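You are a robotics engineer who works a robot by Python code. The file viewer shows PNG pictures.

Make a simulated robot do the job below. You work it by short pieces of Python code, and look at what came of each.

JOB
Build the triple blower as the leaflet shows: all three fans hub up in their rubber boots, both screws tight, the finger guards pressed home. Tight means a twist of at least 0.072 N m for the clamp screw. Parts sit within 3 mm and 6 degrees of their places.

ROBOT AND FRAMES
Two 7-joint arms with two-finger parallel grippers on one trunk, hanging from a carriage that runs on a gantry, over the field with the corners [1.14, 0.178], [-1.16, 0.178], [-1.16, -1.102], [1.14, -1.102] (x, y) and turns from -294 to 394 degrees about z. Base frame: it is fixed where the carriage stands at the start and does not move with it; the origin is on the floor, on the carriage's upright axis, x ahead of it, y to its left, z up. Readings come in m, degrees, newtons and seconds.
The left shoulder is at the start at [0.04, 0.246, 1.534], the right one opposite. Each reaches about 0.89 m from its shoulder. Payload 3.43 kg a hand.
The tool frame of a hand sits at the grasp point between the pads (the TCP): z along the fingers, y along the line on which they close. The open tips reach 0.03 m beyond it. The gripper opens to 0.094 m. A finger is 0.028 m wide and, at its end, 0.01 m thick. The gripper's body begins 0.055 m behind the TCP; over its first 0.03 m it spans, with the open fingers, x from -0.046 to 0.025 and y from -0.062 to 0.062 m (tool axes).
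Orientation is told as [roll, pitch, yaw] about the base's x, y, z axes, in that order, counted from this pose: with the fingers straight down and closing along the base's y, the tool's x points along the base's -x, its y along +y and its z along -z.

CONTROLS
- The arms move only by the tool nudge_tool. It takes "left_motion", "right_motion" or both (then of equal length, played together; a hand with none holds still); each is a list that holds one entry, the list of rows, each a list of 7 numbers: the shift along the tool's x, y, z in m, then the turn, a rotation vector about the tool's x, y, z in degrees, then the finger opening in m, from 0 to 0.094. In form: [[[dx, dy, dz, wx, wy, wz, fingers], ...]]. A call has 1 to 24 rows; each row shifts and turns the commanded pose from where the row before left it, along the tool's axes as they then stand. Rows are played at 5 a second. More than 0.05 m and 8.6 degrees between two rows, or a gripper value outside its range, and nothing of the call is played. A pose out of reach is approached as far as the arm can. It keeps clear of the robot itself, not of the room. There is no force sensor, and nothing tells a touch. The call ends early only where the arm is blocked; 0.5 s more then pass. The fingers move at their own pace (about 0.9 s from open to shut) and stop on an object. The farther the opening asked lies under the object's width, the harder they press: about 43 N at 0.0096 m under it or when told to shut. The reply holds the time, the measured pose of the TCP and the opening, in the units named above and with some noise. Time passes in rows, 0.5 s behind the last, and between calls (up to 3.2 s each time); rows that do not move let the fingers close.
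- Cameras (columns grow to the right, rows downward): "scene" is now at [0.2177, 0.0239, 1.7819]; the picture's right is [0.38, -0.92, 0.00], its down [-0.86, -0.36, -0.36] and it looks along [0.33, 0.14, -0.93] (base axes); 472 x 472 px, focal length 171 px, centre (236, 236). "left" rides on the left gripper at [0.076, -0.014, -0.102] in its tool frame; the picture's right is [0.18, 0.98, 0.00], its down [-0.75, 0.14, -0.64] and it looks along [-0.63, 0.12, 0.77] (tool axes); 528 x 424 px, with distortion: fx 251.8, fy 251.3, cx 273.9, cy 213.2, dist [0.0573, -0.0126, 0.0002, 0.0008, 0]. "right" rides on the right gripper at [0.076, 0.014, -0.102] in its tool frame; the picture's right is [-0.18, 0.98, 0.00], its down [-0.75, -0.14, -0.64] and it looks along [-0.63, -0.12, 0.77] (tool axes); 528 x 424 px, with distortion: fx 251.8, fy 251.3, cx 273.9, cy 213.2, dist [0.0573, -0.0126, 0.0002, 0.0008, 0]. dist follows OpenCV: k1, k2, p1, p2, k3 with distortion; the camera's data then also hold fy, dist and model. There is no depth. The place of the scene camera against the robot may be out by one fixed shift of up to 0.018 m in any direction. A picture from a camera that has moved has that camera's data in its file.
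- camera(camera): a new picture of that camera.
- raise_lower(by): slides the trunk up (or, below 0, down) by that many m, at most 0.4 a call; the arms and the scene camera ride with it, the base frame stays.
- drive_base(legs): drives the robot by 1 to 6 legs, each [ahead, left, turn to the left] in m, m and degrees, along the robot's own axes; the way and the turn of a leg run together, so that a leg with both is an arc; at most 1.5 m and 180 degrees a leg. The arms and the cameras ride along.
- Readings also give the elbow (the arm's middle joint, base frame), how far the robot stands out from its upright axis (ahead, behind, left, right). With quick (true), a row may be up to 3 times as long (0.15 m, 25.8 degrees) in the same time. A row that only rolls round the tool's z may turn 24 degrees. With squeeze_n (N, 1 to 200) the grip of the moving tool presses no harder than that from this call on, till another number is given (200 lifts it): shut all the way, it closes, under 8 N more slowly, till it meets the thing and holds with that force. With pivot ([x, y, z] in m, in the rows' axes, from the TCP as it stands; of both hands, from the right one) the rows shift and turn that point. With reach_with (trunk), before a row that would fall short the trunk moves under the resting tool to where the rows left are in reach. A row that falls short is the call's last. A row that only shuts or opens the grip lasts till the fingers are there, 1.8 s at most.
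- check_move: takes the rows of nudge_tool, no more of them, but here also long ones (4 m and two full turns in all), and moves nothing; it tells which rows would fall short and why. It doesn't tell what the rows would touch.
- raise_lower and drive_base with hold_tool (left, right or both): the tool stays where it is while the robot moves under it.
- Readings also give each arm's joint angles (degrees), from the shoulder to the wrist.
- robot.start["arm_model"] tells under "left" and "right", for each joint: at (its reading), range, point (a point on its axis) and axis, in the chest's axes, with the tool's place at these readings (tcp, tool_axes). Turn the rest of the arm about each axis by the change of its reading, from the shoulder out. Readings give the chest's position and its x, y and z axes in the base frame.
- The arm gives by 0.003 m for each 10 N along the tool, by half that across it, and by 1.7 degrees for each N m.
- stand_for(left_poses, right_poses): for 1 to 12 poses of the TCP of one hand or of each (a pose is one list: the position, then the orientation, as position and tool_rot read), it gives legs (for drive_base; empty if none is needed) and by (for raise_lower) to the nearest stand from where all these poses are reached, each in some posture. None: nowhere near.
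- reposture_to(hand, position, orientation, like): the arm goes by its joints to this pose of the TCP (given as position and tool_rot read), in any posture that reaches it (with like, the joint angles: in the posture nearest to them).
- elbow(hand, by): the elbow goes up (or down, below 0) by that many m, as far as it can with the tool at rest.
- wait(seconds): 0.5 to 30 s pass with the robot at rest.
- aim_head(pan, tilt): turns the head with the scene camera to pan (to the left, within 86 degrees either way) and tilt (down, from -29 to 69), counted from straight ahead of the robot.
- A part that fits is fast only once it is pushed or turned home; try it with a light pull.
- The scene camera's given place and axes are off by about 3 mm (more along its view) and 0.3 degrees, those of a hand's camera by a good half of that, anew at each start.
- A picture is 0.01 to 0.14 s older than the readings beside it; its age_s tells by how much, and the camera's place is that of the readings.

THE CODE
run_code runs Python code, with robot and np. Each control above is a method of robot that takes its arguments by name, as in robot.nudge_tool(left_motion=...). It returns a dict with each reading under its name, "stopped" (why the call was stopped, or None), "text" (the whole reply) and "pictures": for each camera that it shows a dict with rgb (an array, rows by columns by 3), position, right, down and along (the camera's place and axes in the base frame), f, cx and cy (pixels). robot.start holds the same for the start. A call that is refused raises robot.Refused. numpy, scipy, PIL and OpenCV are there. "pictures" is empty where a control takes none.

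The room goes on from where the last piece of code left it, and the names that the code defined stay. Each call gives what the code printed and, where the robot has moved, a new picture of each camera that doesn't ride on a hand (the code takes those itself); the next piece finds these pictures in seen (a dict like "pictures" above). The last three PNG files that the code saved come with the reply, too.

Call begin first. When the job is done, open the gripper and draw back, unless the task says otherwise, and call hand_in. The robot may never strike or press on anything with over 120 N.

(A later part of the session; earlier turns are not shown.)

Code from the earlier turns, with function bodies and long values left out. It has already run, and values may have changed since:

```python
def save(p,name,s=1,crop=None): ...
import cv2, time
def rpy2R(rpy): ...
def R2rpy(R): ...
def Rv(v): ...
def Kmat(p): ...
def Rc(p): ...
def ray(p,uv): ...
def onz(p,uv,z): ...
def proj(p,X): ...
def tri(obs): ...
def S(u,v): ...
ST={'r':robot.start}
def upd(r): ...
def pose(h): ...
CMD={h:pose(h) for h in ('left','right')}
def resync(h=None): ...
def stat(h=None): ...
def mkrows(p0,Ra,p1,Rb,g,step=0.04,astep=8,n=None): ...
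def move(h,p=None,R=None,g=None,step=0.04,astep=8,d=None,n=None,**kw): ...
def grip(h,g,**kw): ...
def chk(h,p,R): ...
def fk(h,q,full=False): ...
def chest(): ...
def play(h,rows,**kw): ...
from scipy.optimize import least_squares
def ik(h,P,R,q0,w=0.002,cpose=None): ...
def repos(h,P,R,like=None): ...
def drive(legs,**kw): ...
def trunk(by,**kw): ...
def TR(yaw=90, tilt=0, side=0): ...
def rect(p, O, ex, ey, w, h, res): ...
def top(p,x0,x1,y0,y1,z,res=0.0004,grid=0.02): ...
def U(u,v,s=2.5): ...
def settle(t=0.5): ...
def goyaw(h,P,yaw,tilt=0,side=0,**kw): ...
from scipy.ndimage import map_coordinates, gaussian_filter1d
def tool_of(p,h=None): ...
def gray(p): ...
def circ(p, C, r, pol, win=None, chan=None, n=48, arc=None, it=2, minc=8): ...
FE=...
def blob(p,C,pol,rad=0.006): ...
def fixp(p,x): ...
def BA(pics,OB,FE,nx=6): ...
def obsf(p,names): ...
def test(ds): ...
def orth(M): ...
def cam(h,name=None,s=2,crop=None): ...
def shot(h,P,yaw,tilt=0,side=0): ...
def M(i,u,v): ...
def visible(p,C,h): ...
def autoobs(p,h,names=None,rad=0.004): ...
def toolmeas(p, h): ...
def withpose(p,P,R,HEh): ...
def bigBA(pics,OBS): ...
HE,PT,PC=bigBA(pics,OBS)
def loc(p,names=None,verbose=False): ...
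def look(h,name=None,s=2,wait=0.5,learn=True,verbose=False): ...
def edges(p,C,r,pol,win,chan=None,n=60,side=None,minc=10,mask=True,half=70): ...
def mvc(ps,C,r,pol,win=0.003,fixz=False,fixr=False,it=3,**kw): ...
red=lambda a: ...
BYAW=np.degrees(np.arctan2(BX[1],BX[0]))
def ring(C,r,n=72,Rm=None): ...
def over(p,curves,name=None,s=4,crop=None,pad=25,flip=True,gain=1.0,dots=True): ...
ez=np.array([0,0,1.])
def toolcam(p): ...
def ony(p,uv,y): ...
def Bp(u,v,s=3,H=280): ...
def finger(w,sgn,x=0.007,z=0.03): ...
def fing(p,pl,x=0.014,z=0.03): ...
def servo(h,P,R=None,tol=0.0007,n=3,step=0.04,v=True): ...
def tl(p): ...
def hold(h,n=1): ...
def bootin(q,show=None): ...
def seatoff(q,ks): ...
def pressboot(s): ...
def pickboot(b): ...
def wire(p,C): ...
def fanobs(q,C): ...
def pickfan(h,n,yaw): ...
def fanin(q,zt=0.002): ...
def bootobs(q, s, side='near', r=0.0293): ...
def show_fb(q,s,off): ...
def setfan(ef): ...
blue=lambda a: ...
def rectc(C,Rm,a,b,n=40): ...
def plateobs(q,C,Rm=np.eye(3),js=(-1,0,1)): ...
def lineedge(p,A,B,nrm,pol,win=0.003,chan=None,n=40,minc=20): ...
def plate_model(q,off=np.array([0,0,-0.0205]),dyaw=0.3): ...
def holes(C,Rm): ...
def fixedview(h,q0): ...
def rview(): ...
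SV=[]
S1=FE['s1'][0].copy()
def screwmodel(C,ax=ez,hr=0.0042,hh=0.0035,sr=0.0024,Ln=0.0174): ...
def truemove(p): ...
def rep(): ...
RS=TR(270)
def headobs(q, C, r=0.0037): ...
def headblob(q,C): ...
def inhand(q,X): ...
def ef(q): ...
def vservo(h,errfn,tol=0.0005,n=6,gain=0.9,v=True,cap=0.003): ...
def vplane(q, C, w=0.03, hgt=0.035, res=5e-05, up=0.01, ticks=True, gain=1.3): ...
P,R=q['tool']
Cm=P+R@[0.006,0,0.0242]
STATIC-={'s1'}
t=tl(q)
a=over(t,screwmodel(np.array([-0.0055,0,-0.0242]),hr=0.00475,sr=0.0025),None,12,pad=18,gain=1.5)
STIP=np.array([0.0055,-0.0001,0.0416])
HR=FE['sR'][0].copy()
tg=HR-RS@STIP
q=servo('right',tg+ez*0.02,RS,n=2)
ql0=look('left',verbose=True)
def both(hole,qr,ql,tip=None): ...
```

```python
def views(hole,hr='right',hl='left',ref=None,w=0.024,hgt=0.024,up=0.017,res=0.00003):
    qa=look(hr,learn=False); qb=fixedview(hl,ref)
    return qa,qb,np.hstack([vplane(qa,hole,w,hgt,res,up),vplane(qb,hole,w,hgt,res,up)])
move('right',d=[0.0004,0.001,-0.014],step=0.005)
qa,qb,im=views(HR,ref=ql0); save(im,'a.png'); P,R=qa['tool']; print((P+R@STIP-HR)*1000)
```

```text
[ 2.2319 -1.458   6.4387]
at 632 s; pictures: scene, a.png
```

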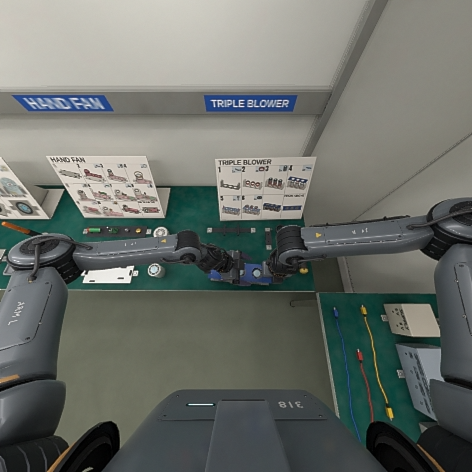

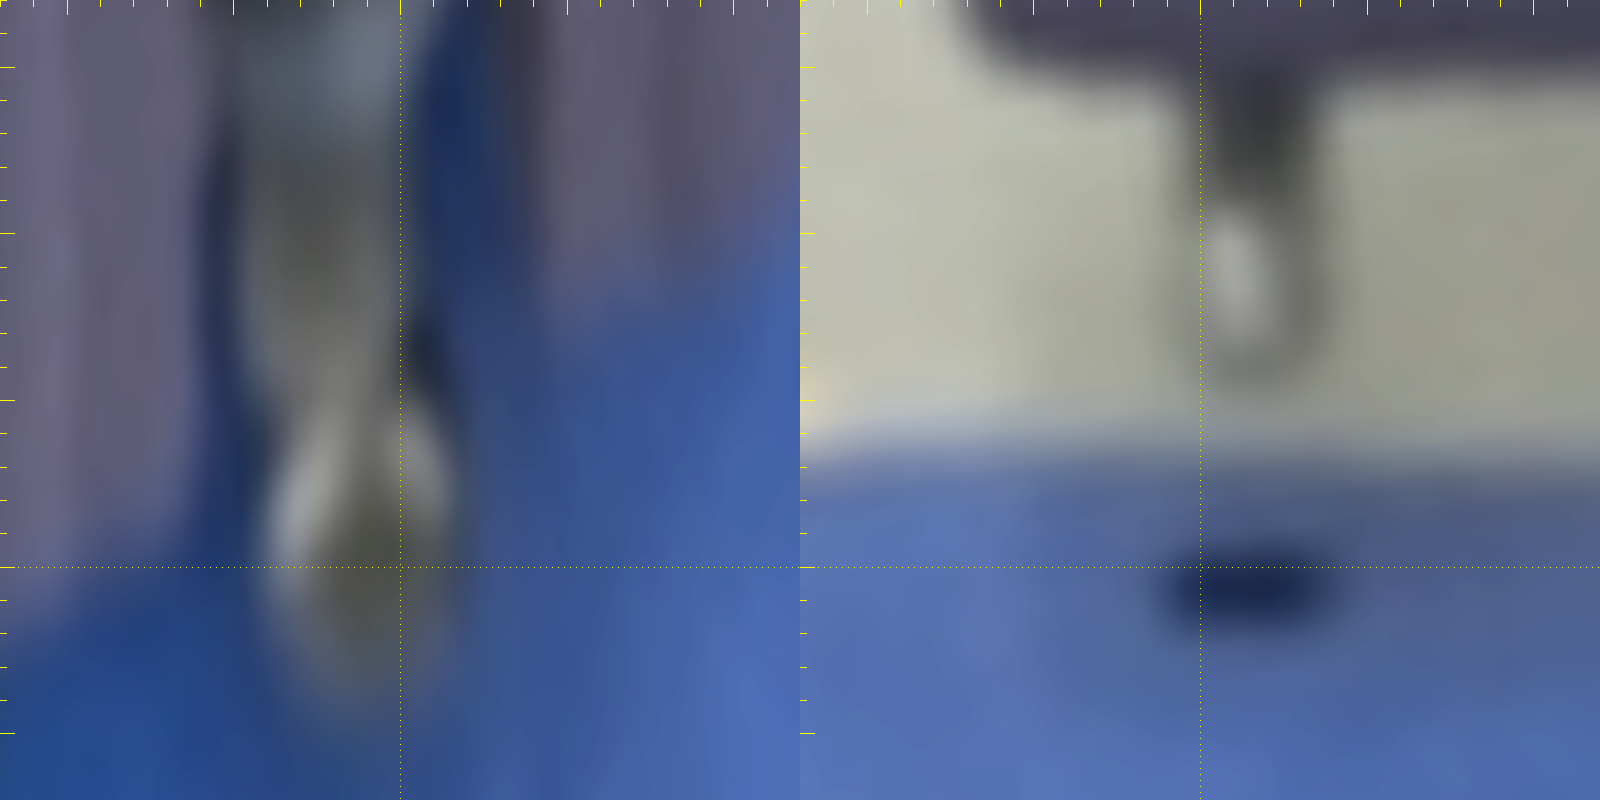

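```python
move('right',d=[-0.001,0,0]); qa,qb,im1=views(HR,ref=ql0,res=0.00005)
move('right',d=[0,0,-0.004],step=0.002); qa,qb,im2=views(HR,ref=ql0,res=0.00005); save(np.vstack([im1,im2]),'a.png',1.3); P,R=qa['tool']; print((P+R@STIP-HR)*1000)
```

```text
[ 0.5513 -0.4458  2.329 ]
at 635 s; pictures: scene, a.png
```

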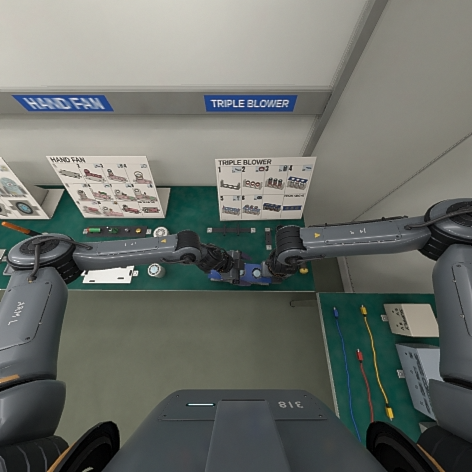

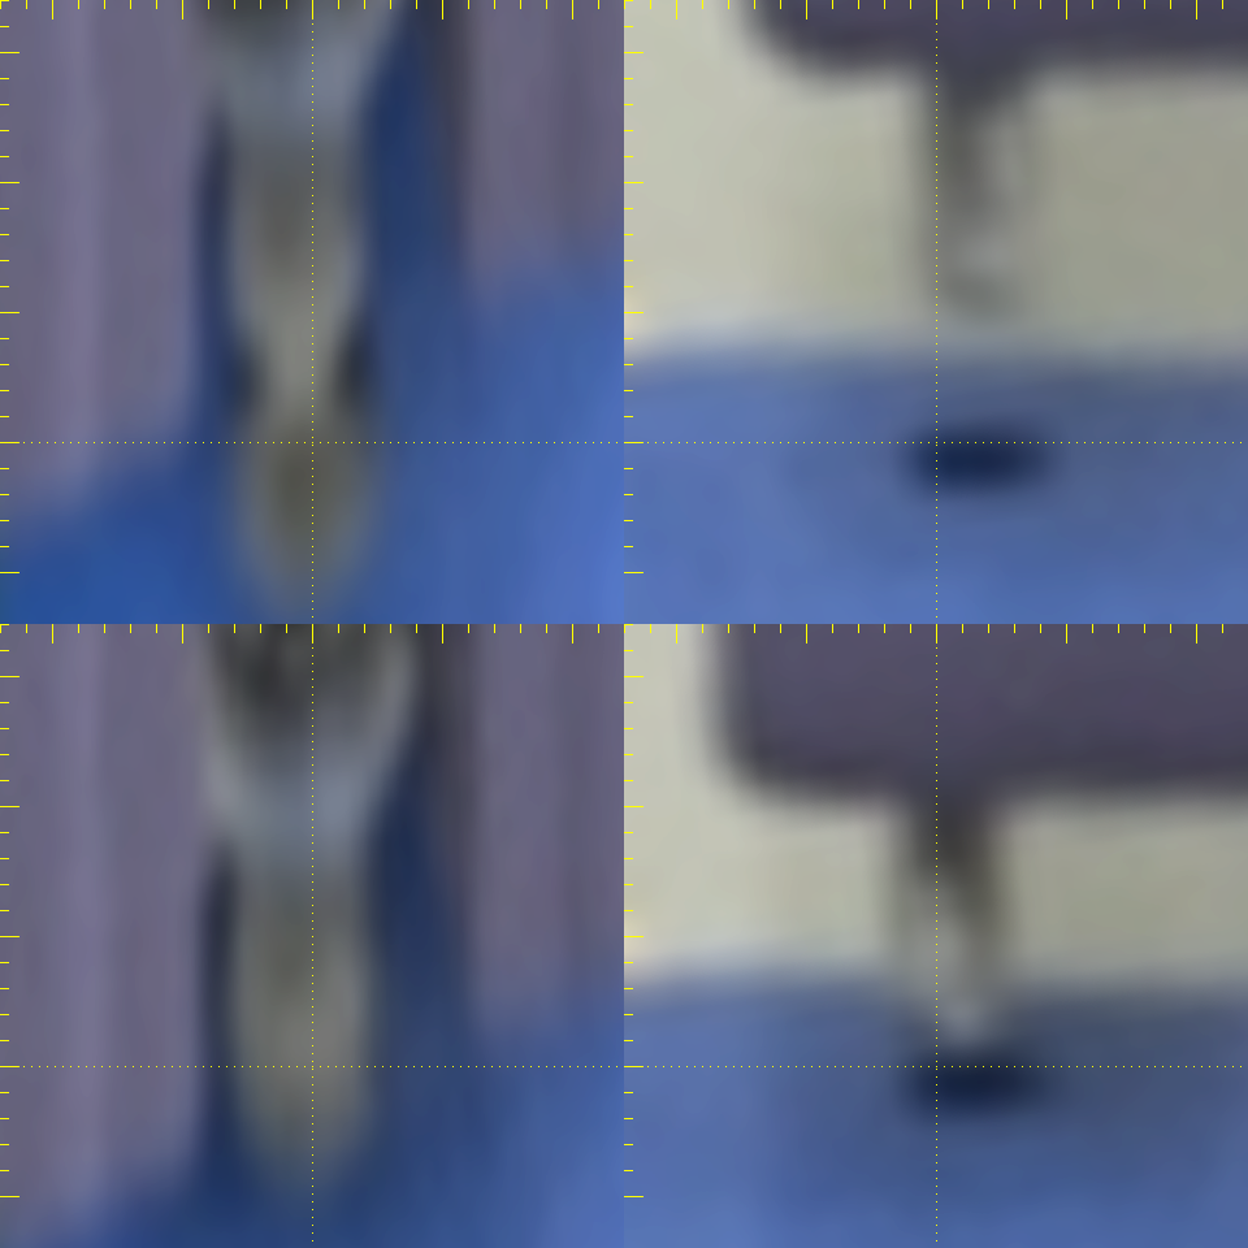

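```python
move('right',d=[0,-0.0007,0]); qa,qb,im2=views(HR,ref=ql0,res=0.00005); save(im2,'a.png',1.3); P,R=qa['tool']; print((P+R@STIP-HR)*1000)
```

```text
[0.163  0.0815 2.7224]
at 636 s; pictures: scene, a.png
```

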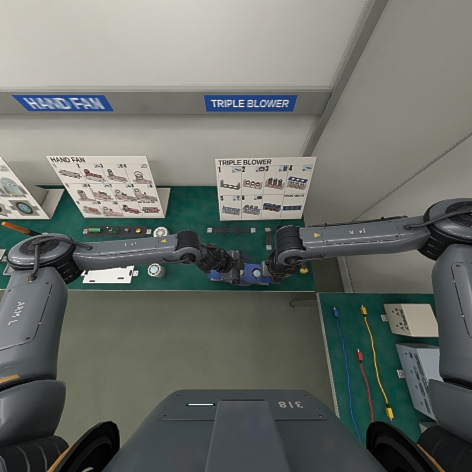

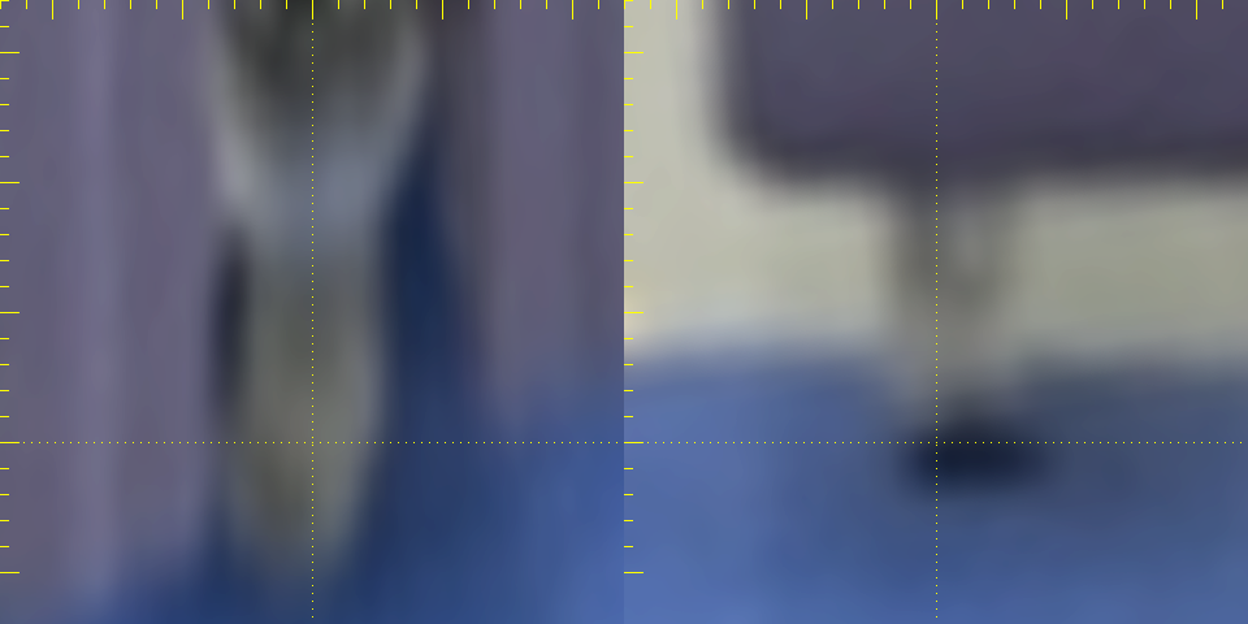

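```python
PLT=dict(C=np.array([0.5426,0.1082,0.8665]),yaw=BYAW,a=0.130,b=0.036,r=0.0229,t=0.004,holes=[0,1,2])
def handmask(p):
    # fingers, body and what they hold, from the tool model
    m=np.zeros((424,528),np.uint8); t=toolcam(p); w=p['w']/2
    for s in (1,-1):
        for (y0,y1,z0,z1,x) in ((w-0.001,w+0.013,-0.002,0.031,0.015),(w-0.001,w+0.02,-0.05,0.005,0.016),(w,w+0.03,-0.06,-0.04,0.024)):
            pts=proj(t,[[sx*x,s*y,z] for sx in (1,-1) for y in (y0,y1) for z in (z0,z1)])
            cv2.fillConvexPoly(m,cv2.convexHull(pts.astype(np.int32)),1)
    body=[(0,268),(528,215),(528,424),(0,424)] if p['h']=='right' else [(0,212),(528,268),(528,424),(0,424)]
    cv2.fillPoly(m,[np.array(body,np.int32)],1)
    for c in HELD.get(p['h'],[]):
        cv2.fillConvexPoly(m,cv2.convexHull(proj(t,c).astype(np.int32)),1)
    return cv2.dilate(m,np.ones((5,5),np.uint8))
HELD={'right':[np.vstack([ring([0.0055,0,0.024],0.006),ring([0.0055,0,0.042],0.004)])]}
def platepts(cp,M=None):
    M=M or PLT; Rm=Rv([0,0,M['yaw']]); X=[];N=[];T=[]
    for j in M['holes']:
        for th in np.linspace(0,2*np.pi,48,endpoint=False):
            d=np.array([np.cos(th),np.sin(th),0]); X.append(np.array([0.07*(j-1),0,0])+M['r']*d); N.append(-d); T.append(0)
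    for s in (1,-1):
        for x in np.linspace(-M['a']+0.003,M['a']-0.003,64): X.append([x,s*M['b'],0]); N.append([0,s,0]); T.append(1)
        for y in np.linspace(-M['b']+0.003,M['b']-0.003,30): X.append([s*M['a'],y,0]); N.append([s,0,0]); T.append(2)
    X=np.array(X,float)@Rm.T+M['C']; N=np.array(N,float)@Rm.T
    facing=((cp-X)*N).sum(1)>0; X[facing,2]-=M['t']
    return X,N,np.array(T),facing
def blueness(a): return (a[...,2]-a[...,0])/(a[...,2]+a[...,0]+30)*200-np.maximum(a[...,1]-a[...,2]*0.8,0)*2
def plateedges(q,win,M=None,mask=None):
    X,N,T,facing=platepts(q['position'],M); c=(X-q['position'])@Rc(q)
    ok=(c[:,2]>0.02)&(np.hypot(c[:,0],c[:,1])<1.35*c[:,2])&~(facing&(T==0))
    X,N,T,facing=X[ok],N[ok],T[ok],facing[ok]; idx=np.where(ok)[0]
    if len(X)<3: return None
    uv=proj(q,X); tv=proj(q,X+np.cross(N,ez)*0.0005)-uv; nv=np.c_[-tv[:,1],tv[:,0]]; nv/=np.linalg.norm(nv,axis=1)[:,None]
    nv*=np.sign(((proj(q,X+N*0.0005)-uv)*nv).sum(1))[:,None]
    rr=np.linspace(-win,win,33); S_=uv[:,None,:]+nv[:,None,:]*rr[None,:,None]
    ok=(S_[...,0].min(1)>3)&(S_[...,0].max(1)<523)&(S_[...,1].min(1)>1)&(S_[...,1].max(1)<420)
    ok&=mask[np.clip(S_[...,1],0,423).astype(int),np.clip(S_[...,0],0,527).astype(int)].max(1)==0
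    G=q['rgb'].astype(float); G=G[...,2]-0.5*G[...,0]-0.5*G[...,1]
    I=map_coordinates(G,[S_[...,1],S_[...,0]],order=3,mode='nearest'); g=-gaussian_filter1d(I,1.5,axis=1,order=1,mode='nearest')
    j=g[:,2:-2].argmax(1)+2; ar=np.arange(len(X)); a,b,c=g[ar,j-1],g[ar,j],g[ar,j+1]; off=np.clip((a-c)/(2*(a-2*b+c)-1e-9),-1,1)
    ok&=(I[:,:8].mean(1)-I[:,-8:].mean(1)>22)&(j>2)&(j<30)&~facing
    E=uv+nv*(rr[j]+off*(rr[1]-rr[0]))[:,None]
    return X[ok],nv[ok],E[ok],T[ok],idx[ok]
def locplate(p,verbose=False,show=None):
    h=p['h']; t,R=toolmeas(p,h); d=np.zeros(6); mask=handmask(p); n=0
    mk=lambda d:withpose(p,t+d[:3]/1000,Rv(d[3:])@R,HE[h])
    for win in (5,3,2.5):
        o=plateedges(mk(d),win,mask=mask)
        if o is None or len(o[0])<8: break
        X,nv,E,T,_=o; n=len(X)
        f=lambda d:np.r_[d/np.array([.6]*3+[.05]*3),((proj(mk(d),X)-E)*nv).sum(1)/0.4]
        s=least_squares(f,d,loss='soft_l1',f_scale=1.0); d=s.x
    q=mk(d); q['feat']=['plate%d'%n] if n else []
    if verbose and n: print('locplate',d.round(2),np.bincount(T,minlength=3),'rms',(np.median(np.abs(s.fun[6:]))*0.4).round(2),'sd',np.sqrt(np.diag(np.linalg.inv(s.jac.T@s.jac)))[:3].round(2))
    if show and n: over(q,[X],show,3,pad=10)
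    q['edges']=o if n else None
    return q
# refine the plate model on the survey views
Q=[locplate(p,True) for p in SV]
def fitplate(Q):
    keys=[]
    def f(x):
        M=dict(PLT,a=PLT['a']+x[0]/1000,b=PLT['b']+x[1]/1000,r=PLT['r']+x[2]/1000,yaw=PLT['yaw']+x[3],C=PLT['C']+x[4:7]/1000); r=[]
        for k,q in enumerate(Q):
            d=x[7+3*k:10+3*k]; t,R=toolmeas(q,q['h']); qq=withpose(q,t+d/1000,q['tool'][1],HE[q['h']]); _,nv,E,T,idx=q['edges']
            X=platepts(q['position'],M)[0][idx]; r+=[d/0.5,((proj(qq,X)-E)*nv).sum(1)/0.4]
        return np.concatenate(r)
    s=least_squares(f,np.zeros(7+3*len(Q)),loss='soft_l1',max_nfev=15); print(s.x[:7],np.median(np.abs(s.fun))*0.4); return s.x
x=fitplate([q for q in Q if q['edges'] is not None])
```

```text
locplate [ 0.08 -1.23 -1.41 -0.01  0.   -0.02] [20 52  0] rms 0.09 sd [0.12 0.07 0.22]
locplate [ 0.4  -0.5  -0.88 -0.01 -0.08  0.04] [40 60 30] rms 0.09 sd [0.1  0.07 0.16]
locplate [ 0.65  0.1  -0.73 -0.01 -0.11 -0.01] [23 99 43] rms 0.09 sd [0.19 0.1  0.13]
locplate [ 0.08 -0.8  -1.32 -0.01 -0.01 -0.02] [18 63 30] rms 0.08 sd [0.14 0.1  0.2 ]
locplate [-0.98 -0.27 -0.74 -0.01  0.05 -0.05] [56 44 37] rms 0.1 sd [0.16 0.12 0.13]
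locplate [-0.42  0.41 -1.4   0.    0.03 -0.1 ] [59 90 30] rms 0.09 sd [0.07 0.07 0.13]
locplate [-0.15  0.47 -0.38  0.01  0.01  0.06] [20 56 30] rms 0.13 sd [0.08 0.08 0.13]
locplate [-0.4  -0.45 -0.67 -0.   -0.    0.02] [13 49  0] rms 0.09 sd [0.16 0.08 0.22]
locplate [-0.26 -0.31 -0.17 -0.    0.01 -0.1 ] [29 55 30] rms 0.09 sd [0.08 0.07 0.14]
locplate [ 0.28 -0.43 -0.58 -0.01  0.06 -0.01] [24 98 36] rms 0.11 sd [0.16 0.1  0.14]
locplate [ 1.3  -0.48 -1.63 -0.    0.02 -0.02] [14 83 30] rms 0.09 sd [0.18 0.1  0.2 ]
locplate [ 0.16 -0.17 -0.03 -0.02 -0.03 -0.17] [59 34 43] rms 0.11 sd [0.14 0.12 0.1 ]
locplate [-0.56 -0.53  0.01 -0.03 -0.04 -0.15] [61 43 30] rms 0.12 sd [0.07 0.11 0.17]
locplate [ 0.19 -0.39 -0.17  0.01 -0.03 -0.03] [27 28 20] rms 0.11 sd [0.09 0.11 0.15]
locplate [ 0.37 -0.75  0.16 -0.   -0.    0.  ] [22  0  0] rms 0.08 sd [0.25 0.25 0.56]
[-0.0078  0.0727  0.0007  0.0123  0.0254  0.2923  0.3586] 0.09376180138492596
at 636 s; pictures: none, as the robot has not moved
```

```python
PLT['C']=PLT['C']+x[4:7]/1000; PLT['b']=0.03607; PLT['yaw']+=x[3]
BX=Rv([0,0,PLT['yaw']])[:,0]; BY=np.cross(ez,BX); HR=PLT['C']+BX*0.118; HL=PLT['C']-BX*0.118
def plook(h,wait=0.5,verbose=False):
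    if wait: settle(wait)
    return locplate(cam(h),verbose)
for i in range(2):
    qa=plook('right',verbose=True); P,R=qa['tool']; print((P+R@STIP-HR)*1000)
qb=plook('left',0,verbose=True)
save(np.hstack([vplane(qq,HR,0.024,0.024,0.00004,0.017) for qq in (qa,qb)]),'a.png')
over(qa,[qa['edges'][0]],'b.png',2.5,crop=(0,0,528,280))
```

```text
locplate [-0.7   1.11  0.13 -0.15 -0.03 -0.04] [50 38 12] rms 0.16 sd [0.07 0.14 0.16]
[-0.6077  0.7447  2.4825]
locplate [-0.63  1.1   0.17 -0.14 -0.03 -0.05] [50 38 12] rms 0.18 sd [0.07 0.15 0.17]
[-0.5346  0.7879  2.5706]
locplate [ 0.74  1.67  0.82  0.01 -0.02  0.01] [43 86 29] rms 0.15 sd [0.09 0.05 0.06]
at 637 s; pictures: scene, a.png, b.png
```

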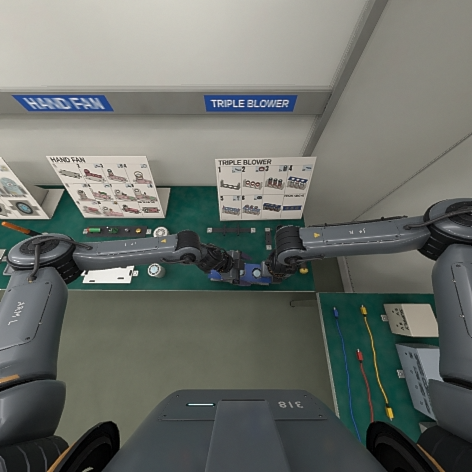

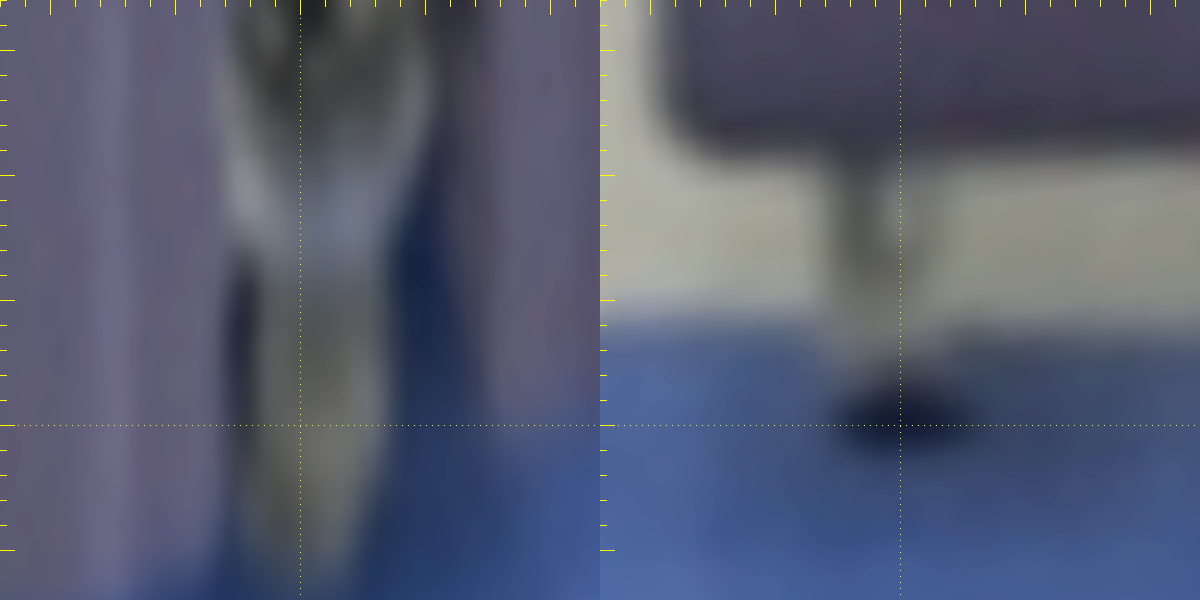

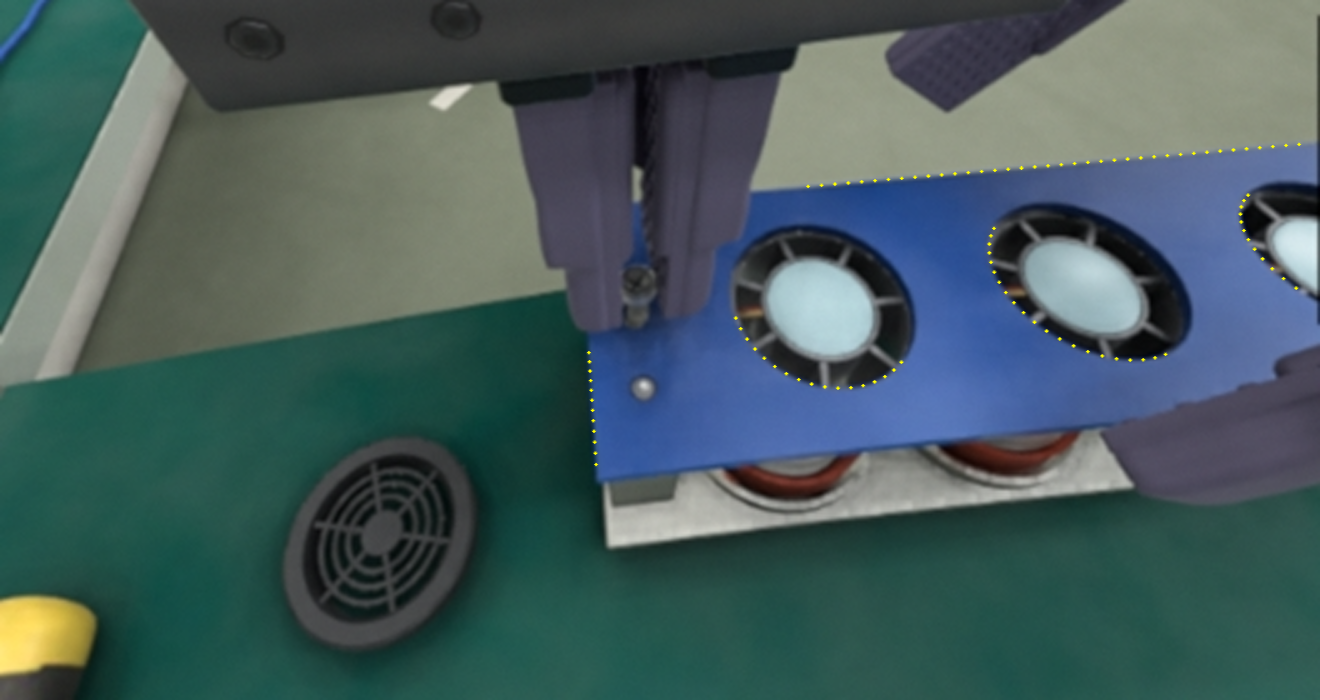

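```python
STIP=np.array([0.0055,-0.0003,0.0416])
def trim(h,tip,hole,tol=0.00028,n=14,v=True,maxtilt=1.3):
    lever=tip[2]; tilt=np.zeros(3)
    for i in range(n):
        q=plook(h); P,R=q['tool']; e=hole-(P+R@tip)
        if v: print('  trim',(e*1000).round(2),q['feat'],tilt[:2].round(2))
        if not q['feat'] or np.abs(e[:2]).max()>0.004: raise RuntimeError('trim: not located')
        if np.abs(e[:2]).max()<tol or i==n-1: return q,e
        e2=np.r_[e[:2],0]; whole=np.round(e2*1000)/1000; fr=e2-whole; fr[np.abs(fr)<tol*0.6]=0
        w=np.degrees(np.cross(-ez,fr)/lever)
        if np.abs(tilt+w).max()>maxtilt: w*=0
        tilt+=w
        move(h,d=whole*0.6,R=Rv(w)@CMD[h][1])
q,e=trim('right',STIP,HR)
qb=plook('left',0)
save(np.hstack([vplane(qq,HR,0.024,0.024,0.00004,0.017) for qq in (q,qb)]),'a.png')
```

```text
trim [ 0.8  -0.79 -2.45] ['plate100'] [0. 0.]
  trim [-0.12  0.08 -2.65] ['plate100'] [0.3  0.28]
at 638 s; pictures: scene, a.png
```

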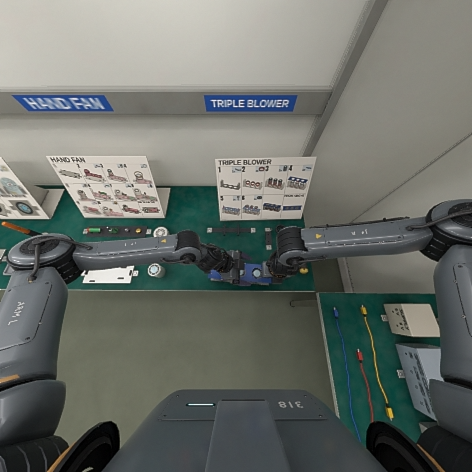

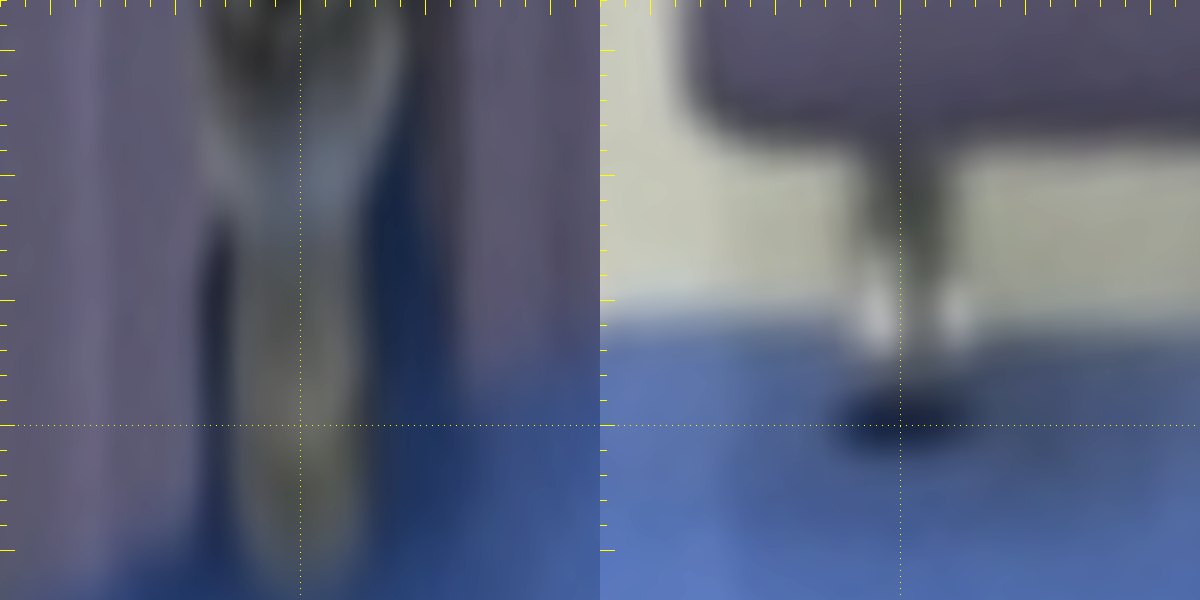

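```python
def tz(by):
    z0=ST['r']['chest position'][2]; r=upd(robot.raise_lower(by=by)); 
    if r['stopped']: print('STOPPED',r['stopped'])
    settle(); dz=ST['r']['chest position'][2]-z0
    for h in CMD: CMD[h]=(CMD[h][0]+ez*by,CMD[h][1])
    return dz
ims=[]
for i in range(2):
    dz=tz(-0.002); q=plook('right',0); P,R=q['tool']; qb=plook('left',0); print(round(dz*1000,2),(P+R@STIP-HR)*1000,ST['r']['right_grip_width'])
    ims.append(np.hstack([vplane(qq,HR,0.024,0.024,0.00006,0.017) for qq in (q,qb)]))
save(np.hstack(ims),'a.png')
```

```text
0.0 [ 0.1354 -0.1388  0.6817] 0.0081
-5.3 [ 0.1813 -0.1055 -1.4817] 0.0081
at 641 s; pictures: scene, a.png
```

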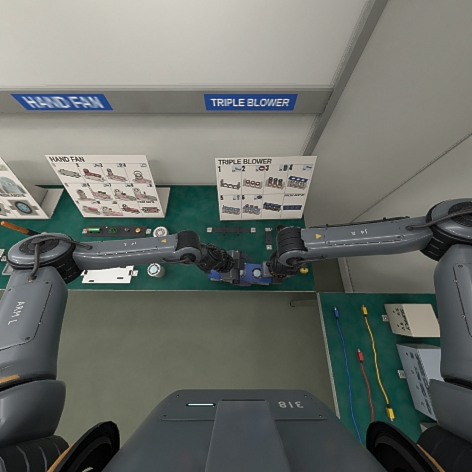

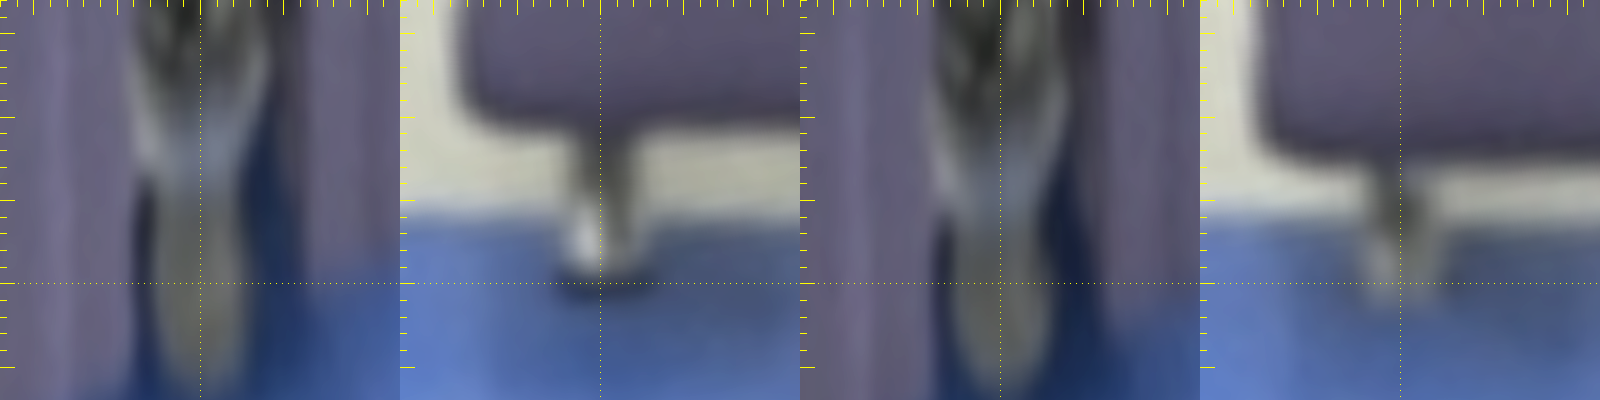

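```python
ims=[]
for i in range(3):
    dz=tz(-0.002); q=plook('right',0); P,R=q['tool']; qb=plook('left',0); print(round(dz*1000,2),(P+R@STIP-HR)*1000,ST['r']['right_grip_width'],qb['tool'][0])
    ims.append(np.vstack([over(tl(q),screwmodel(np.array([-0.0055,0,-0.0242]),hr=0.00475,sr=0.0025)[:1],None,10,crop=(250,140,300,185),gain=1.4),vplane(qb,HR,0.025,0.024,0.00005,0.017)[:,:500]]))
save(np.hstack(ims),'a.png')
```

```text
0.0 [ 0.172  -0.1656 -3.6006] 0.0081 [0.5575 0.1065 0.9082]
-2.2 [ 0.1841 -0.2136 -5.4703] 0.0081 [0.5574 0.1066 0.9062]
0.0 [ 0.0994 -0.3163 -7.6375] 0.0081 [0.5575 0.1065 0.9042]
at 644 s; pictures: scene, a.png
```

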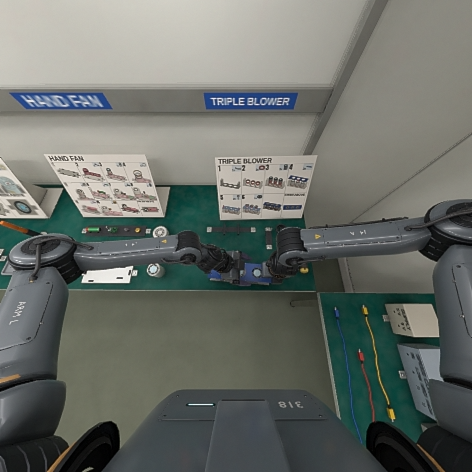

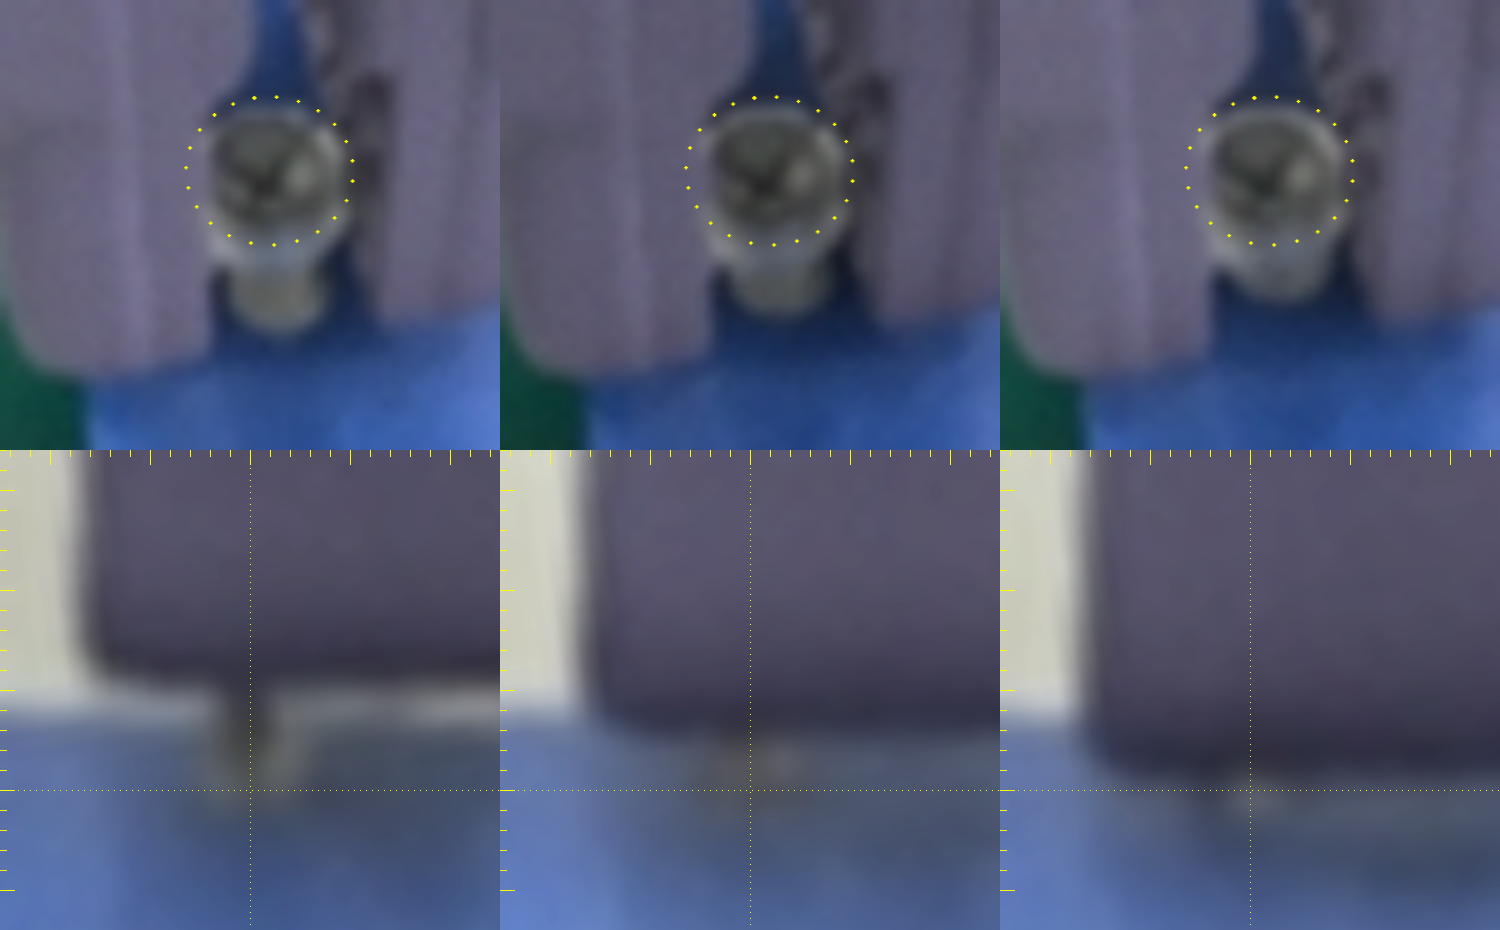

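```python
ims=[]
for i in range(2):
    dz=tz(-0.0015); q=plook('right',0); P,R=q['tool']; qb=plook('left',0); print(round(dz*1000,2),(P+R@STIP-HR)*1000,ST['r']['right_grip_width'],qb['tool'][0])
    ims.append(over(tl(q),screwmodel(np.array([-0.0055,0,-0.0242]),hr=0.00475,sr=0.0025)[:1],None,10,crop=(250,140,300,185),gain=1.4))
save(np.hstack(ims),'a.png')
```

```text
-2.5 [-0.303  -0.1385 -8.6095] 0.0081 [0.5572 0.1066 0.9033]
-1.4 [-0.5426  0.1214 -9.8072] 0.0081 [0.557  0.1068 0.9012]
at 647 s; pictures: scene, a.png
```

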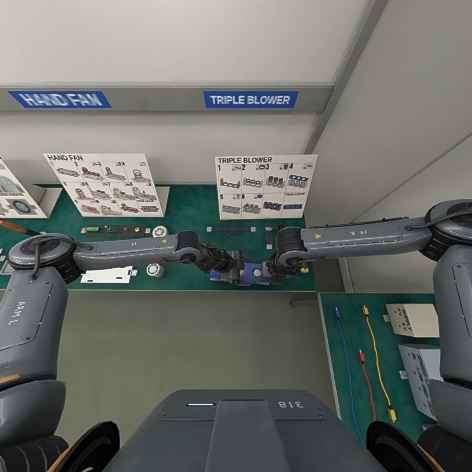

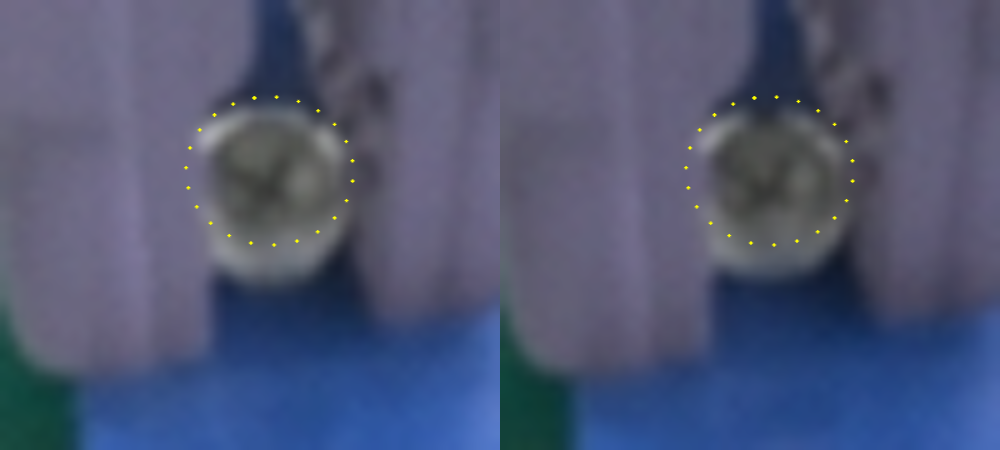

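```python
grip('right',0.022); hold('right',1); move('right',d=[0,0,0.025],step=0.01); HELD['right']=[]
q=plook('right'); qb=plook('left',0)
a=vplane(qb,HR,0.03,0.024,0.00004,0.017)
b=top(q,HR[0]-0.012,HR[0]+0.012,HR[1]-0.012,HR[1]+0.012,HR[2]+0.008,0.00004,0)
save(np.hstack([a[:599],b[:599]]),'a.png')
```

```text
at 649 s; pictures: scene, a.png
```

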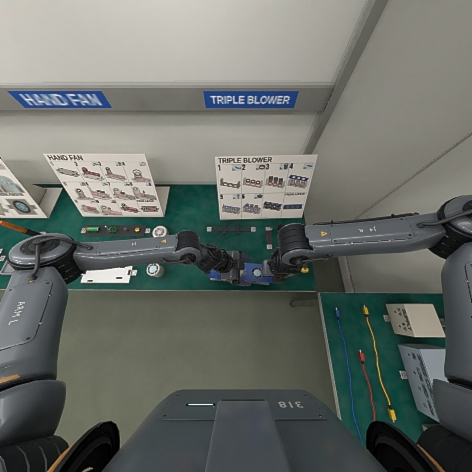

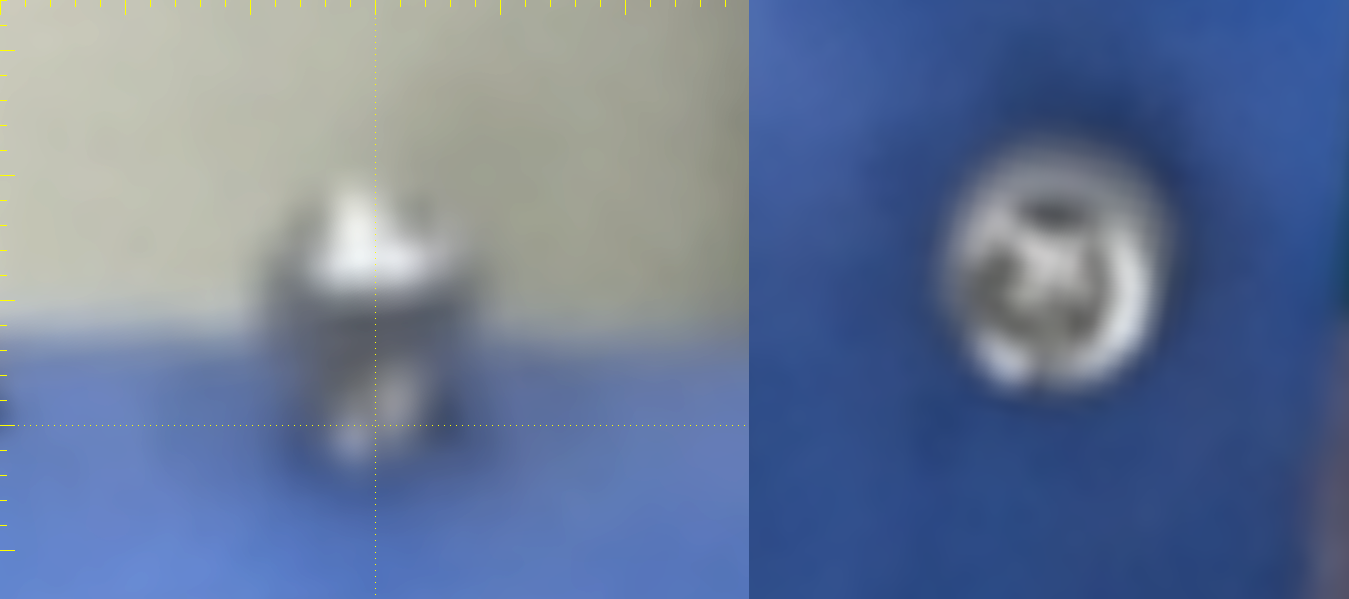

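```python
move('left',d=[-0.05,0,0.05]); goyaw('left',[0.30,0.12,0.96],BYAW,30)
S2=np.array([0.6991,0.330,0.7974]); ob=[]
for q in PC+[SV[i] for i in range(len(SV))]:
    if visible(q,S2,q['h']):
        o=circ(q,S2,0.0042,-1,win=0.0018,it=3)
        if o and o[3]>0.8 and abs(o[1]-0.0041)<0.0005: ob.append(o[0])
print(len(ob),np.median(ob,0),np.std(ob,0))
move('right',[0.68,0.15,0.95]); goyaw('right',[0.70,0.25,0.93],180); look('right'); RS2=TR(90)
tg=S2-RS2[:,0]*0.0055
q=servo('right',[tg[0],tg[1],0.86],RS2,n=2); stat('right')
move('right',[tg[0],tg[1],0.838],step=0.02); q=look('right',learn=False,verbose=True); print(q['tool'][0],inhand(q,S2))
over(q,screwmodel(S2,hr=0.00475,sr=0.0025),'a.png',10,pad=35)
```

```text
7 [0.6999 0.3319 0.7974] [0.0001 0.0002 0.    ]
 servo [-0.26  0.17  0.79] [-0.05  0.16 -0.02] ['h1', 'h2']
 servo [0.59 0.92 0.86] [-0.02  0.13  0.01] ['h1', 'h2']
right [0.6997, 0.3371, 0.861] [0.2, 0.1, 90.0] w 0.0222 q [71.8, 16.5, -93.2, 51.2, -72.5, -8.3, 124.4] err mm [0.2 1.  0.5]
loc ['h1', 'h2'] [ 1.27  0.83  0.01  0.   -0.01  0.01]
[0.6997 0.3343 0.8376] [0.0044 0.0005 0.0402]
at 662 s; pictures: scene, a.png
```

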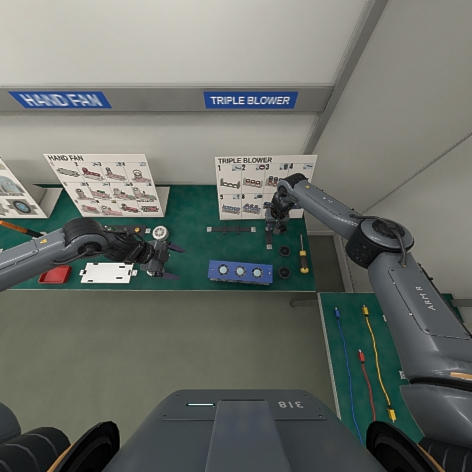

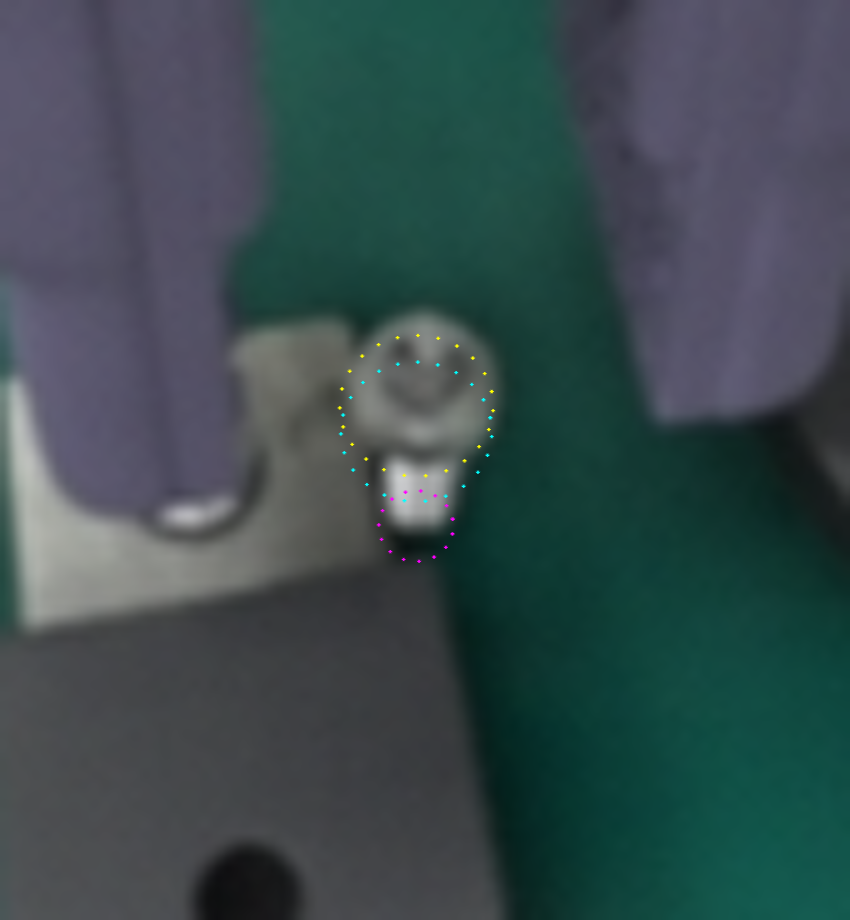

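```python
S2=np.array([0.6997,0.3319,0.7974])
def ef(q):
    assert len(q['feat'])>=1
    t=inhand(q,S2); print('  head in tool',(t*1000).round(2)); R=q['tool'][1]
    return R@np.array([0 if abs(t[0]-0.0055)<0.001 else t[0]-0.0055,t[1],0])
move('right',d=[0,0.003,0]); q,e=vservo('right',ef,0.0006,n=3)
move('right',d=[0,0,0.8218-q['tool'][0][2]],step=0.005)
q,e=vservo('right',ef,0.0005,n=6,gain=0.7,cap=0.0025); print(q['tool'][0])
P,R=q['tool']
save(over(q,screwmodel(P+R@[0.0055,0,0.0242],hr=0.00475,sr=0.0025),None,12,pad=22,gain=1.3),'a.png')
```

```text
head in tool [ 5.7  -0.76 40.2 ]
 need [ 0.76  0.   -0.  ] ['h1', 'h2']
  head in tool [ 5.57  0.42 40.39]
 need [-0.42  0.    0.  ] ['h1']
  head in tool [ 6.09  0.49 23.36]
 need [-0.49  0.    0.  ] ['h1']
[0.7002 0.338  0.8208]
at 666 s; pictures: scene, a.png
```

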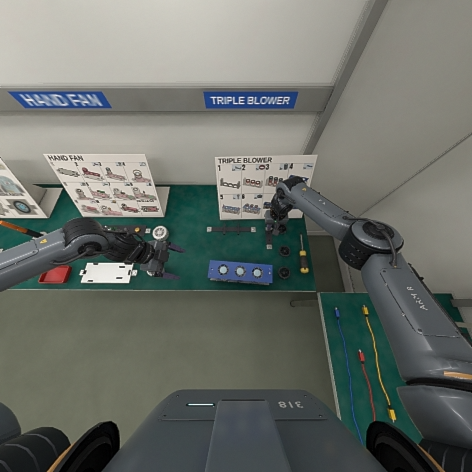

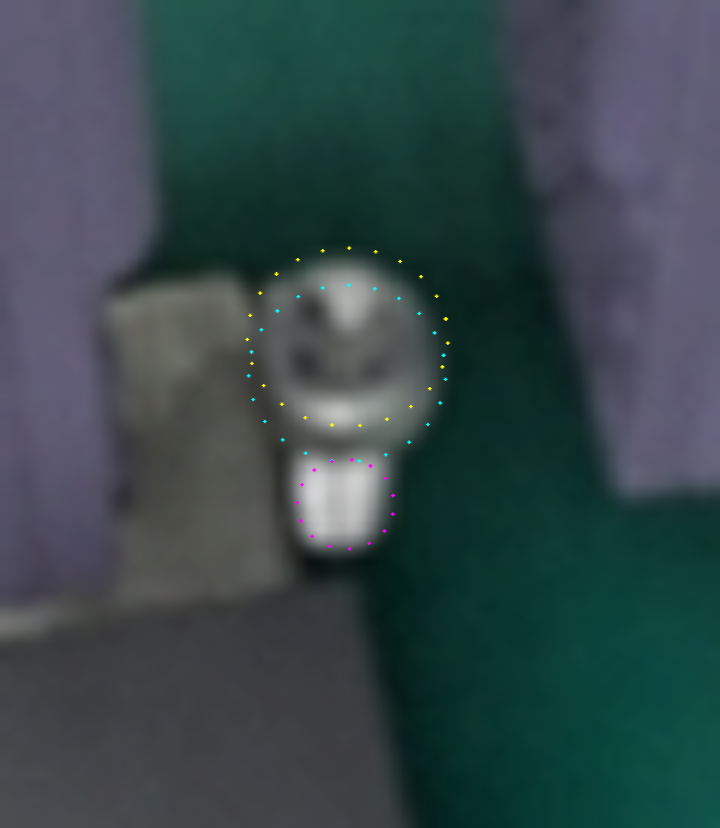

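```python
grip('right',0.0,squeeze_n=7); hold('right',3); grip('right',0.0,squeeze_n=14); hold('right',2); stat('right')
move('right',d=[0,0,0.02],step=0.006); q=look('right',learn=False)
a=over(tl(q),screwmodel(np.array([-0.0058,0,-0.0236]),hr=0.00475,sr=0.0025),None,12,pad=18,gain=1.5)
save(a,'a.png')
assert 0.006<q['w']<0.011
HELD['right']=[np.vstack([ring([0.0055,0,0.024],0.006),ring([0.0055,0,0.042],0.004)])]
STIP=np.array([0.0058,-0.0003,0.041])
move('right',[0.69,0.30,0.94],step=0.03); goyaw('right',[0.58,0.18,0.95],180); look('right')
goyaw('left',[0.30,0.125,0.895],BYAW,38)
move('right',HL-RS@STIP+ez*0.03,RS); look('right'); move('right',HL-RS@STIP+ez*0.012,RS,step=0.01); stat('right')
goyaw('left',[0.345,0.123,0.895],BYAW,42); stat('left')
q=plook('right',verbose=True); qb=plook('left',0,verbose=True); P,R=q['tool']; print((P+R@STIP-HL)*1000)
save(np.hstack([vplane(qq,HL,0.03,0.03,0.00004,0.024) for qq in (q,qb)]),'b.png')
```

```text
right [0.7001, 0.3386, 0.8216] [0.2, 0.1, 90.0] w 0.008 q [68.6, 12.7, -94.8, 42.7, -68.2, -7.2, 119.9] err mm [ 0.3  0.1 -0.4]
right [0.4262, 0.1107, 0.9184] [0.2, 0.3, -90.0] w 0.008 q [93.6, -13.9, -120.3, 87.8, -59.2, 4.4, 12.5] err mm [ 0.9 -0.8 -1.5]
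left [0.3468, 0.1246, 0.8953] [-0.1, -42.0, -4.4] w 0.0895 q [68.7, 61.9, -105.7, 108.1, -34.7, 14.6, 36.1] err mm [1.8 1.6 0.3]
locplate [ 0.04  1.13  0.21 -0.02  0.01  0.03] [41 32 14] rms 0.14 sd [0.07 0.11 0.14]
locplate [ 0.29  0.49 -0.2   0.    0.03  0.14] [ 37 128   2] rms 0.16 sd [0.45 0.14 0.14]
[ 0.366   0.7226 10.8965]
at 683 s; pictures: scene, a.png, b.png
```

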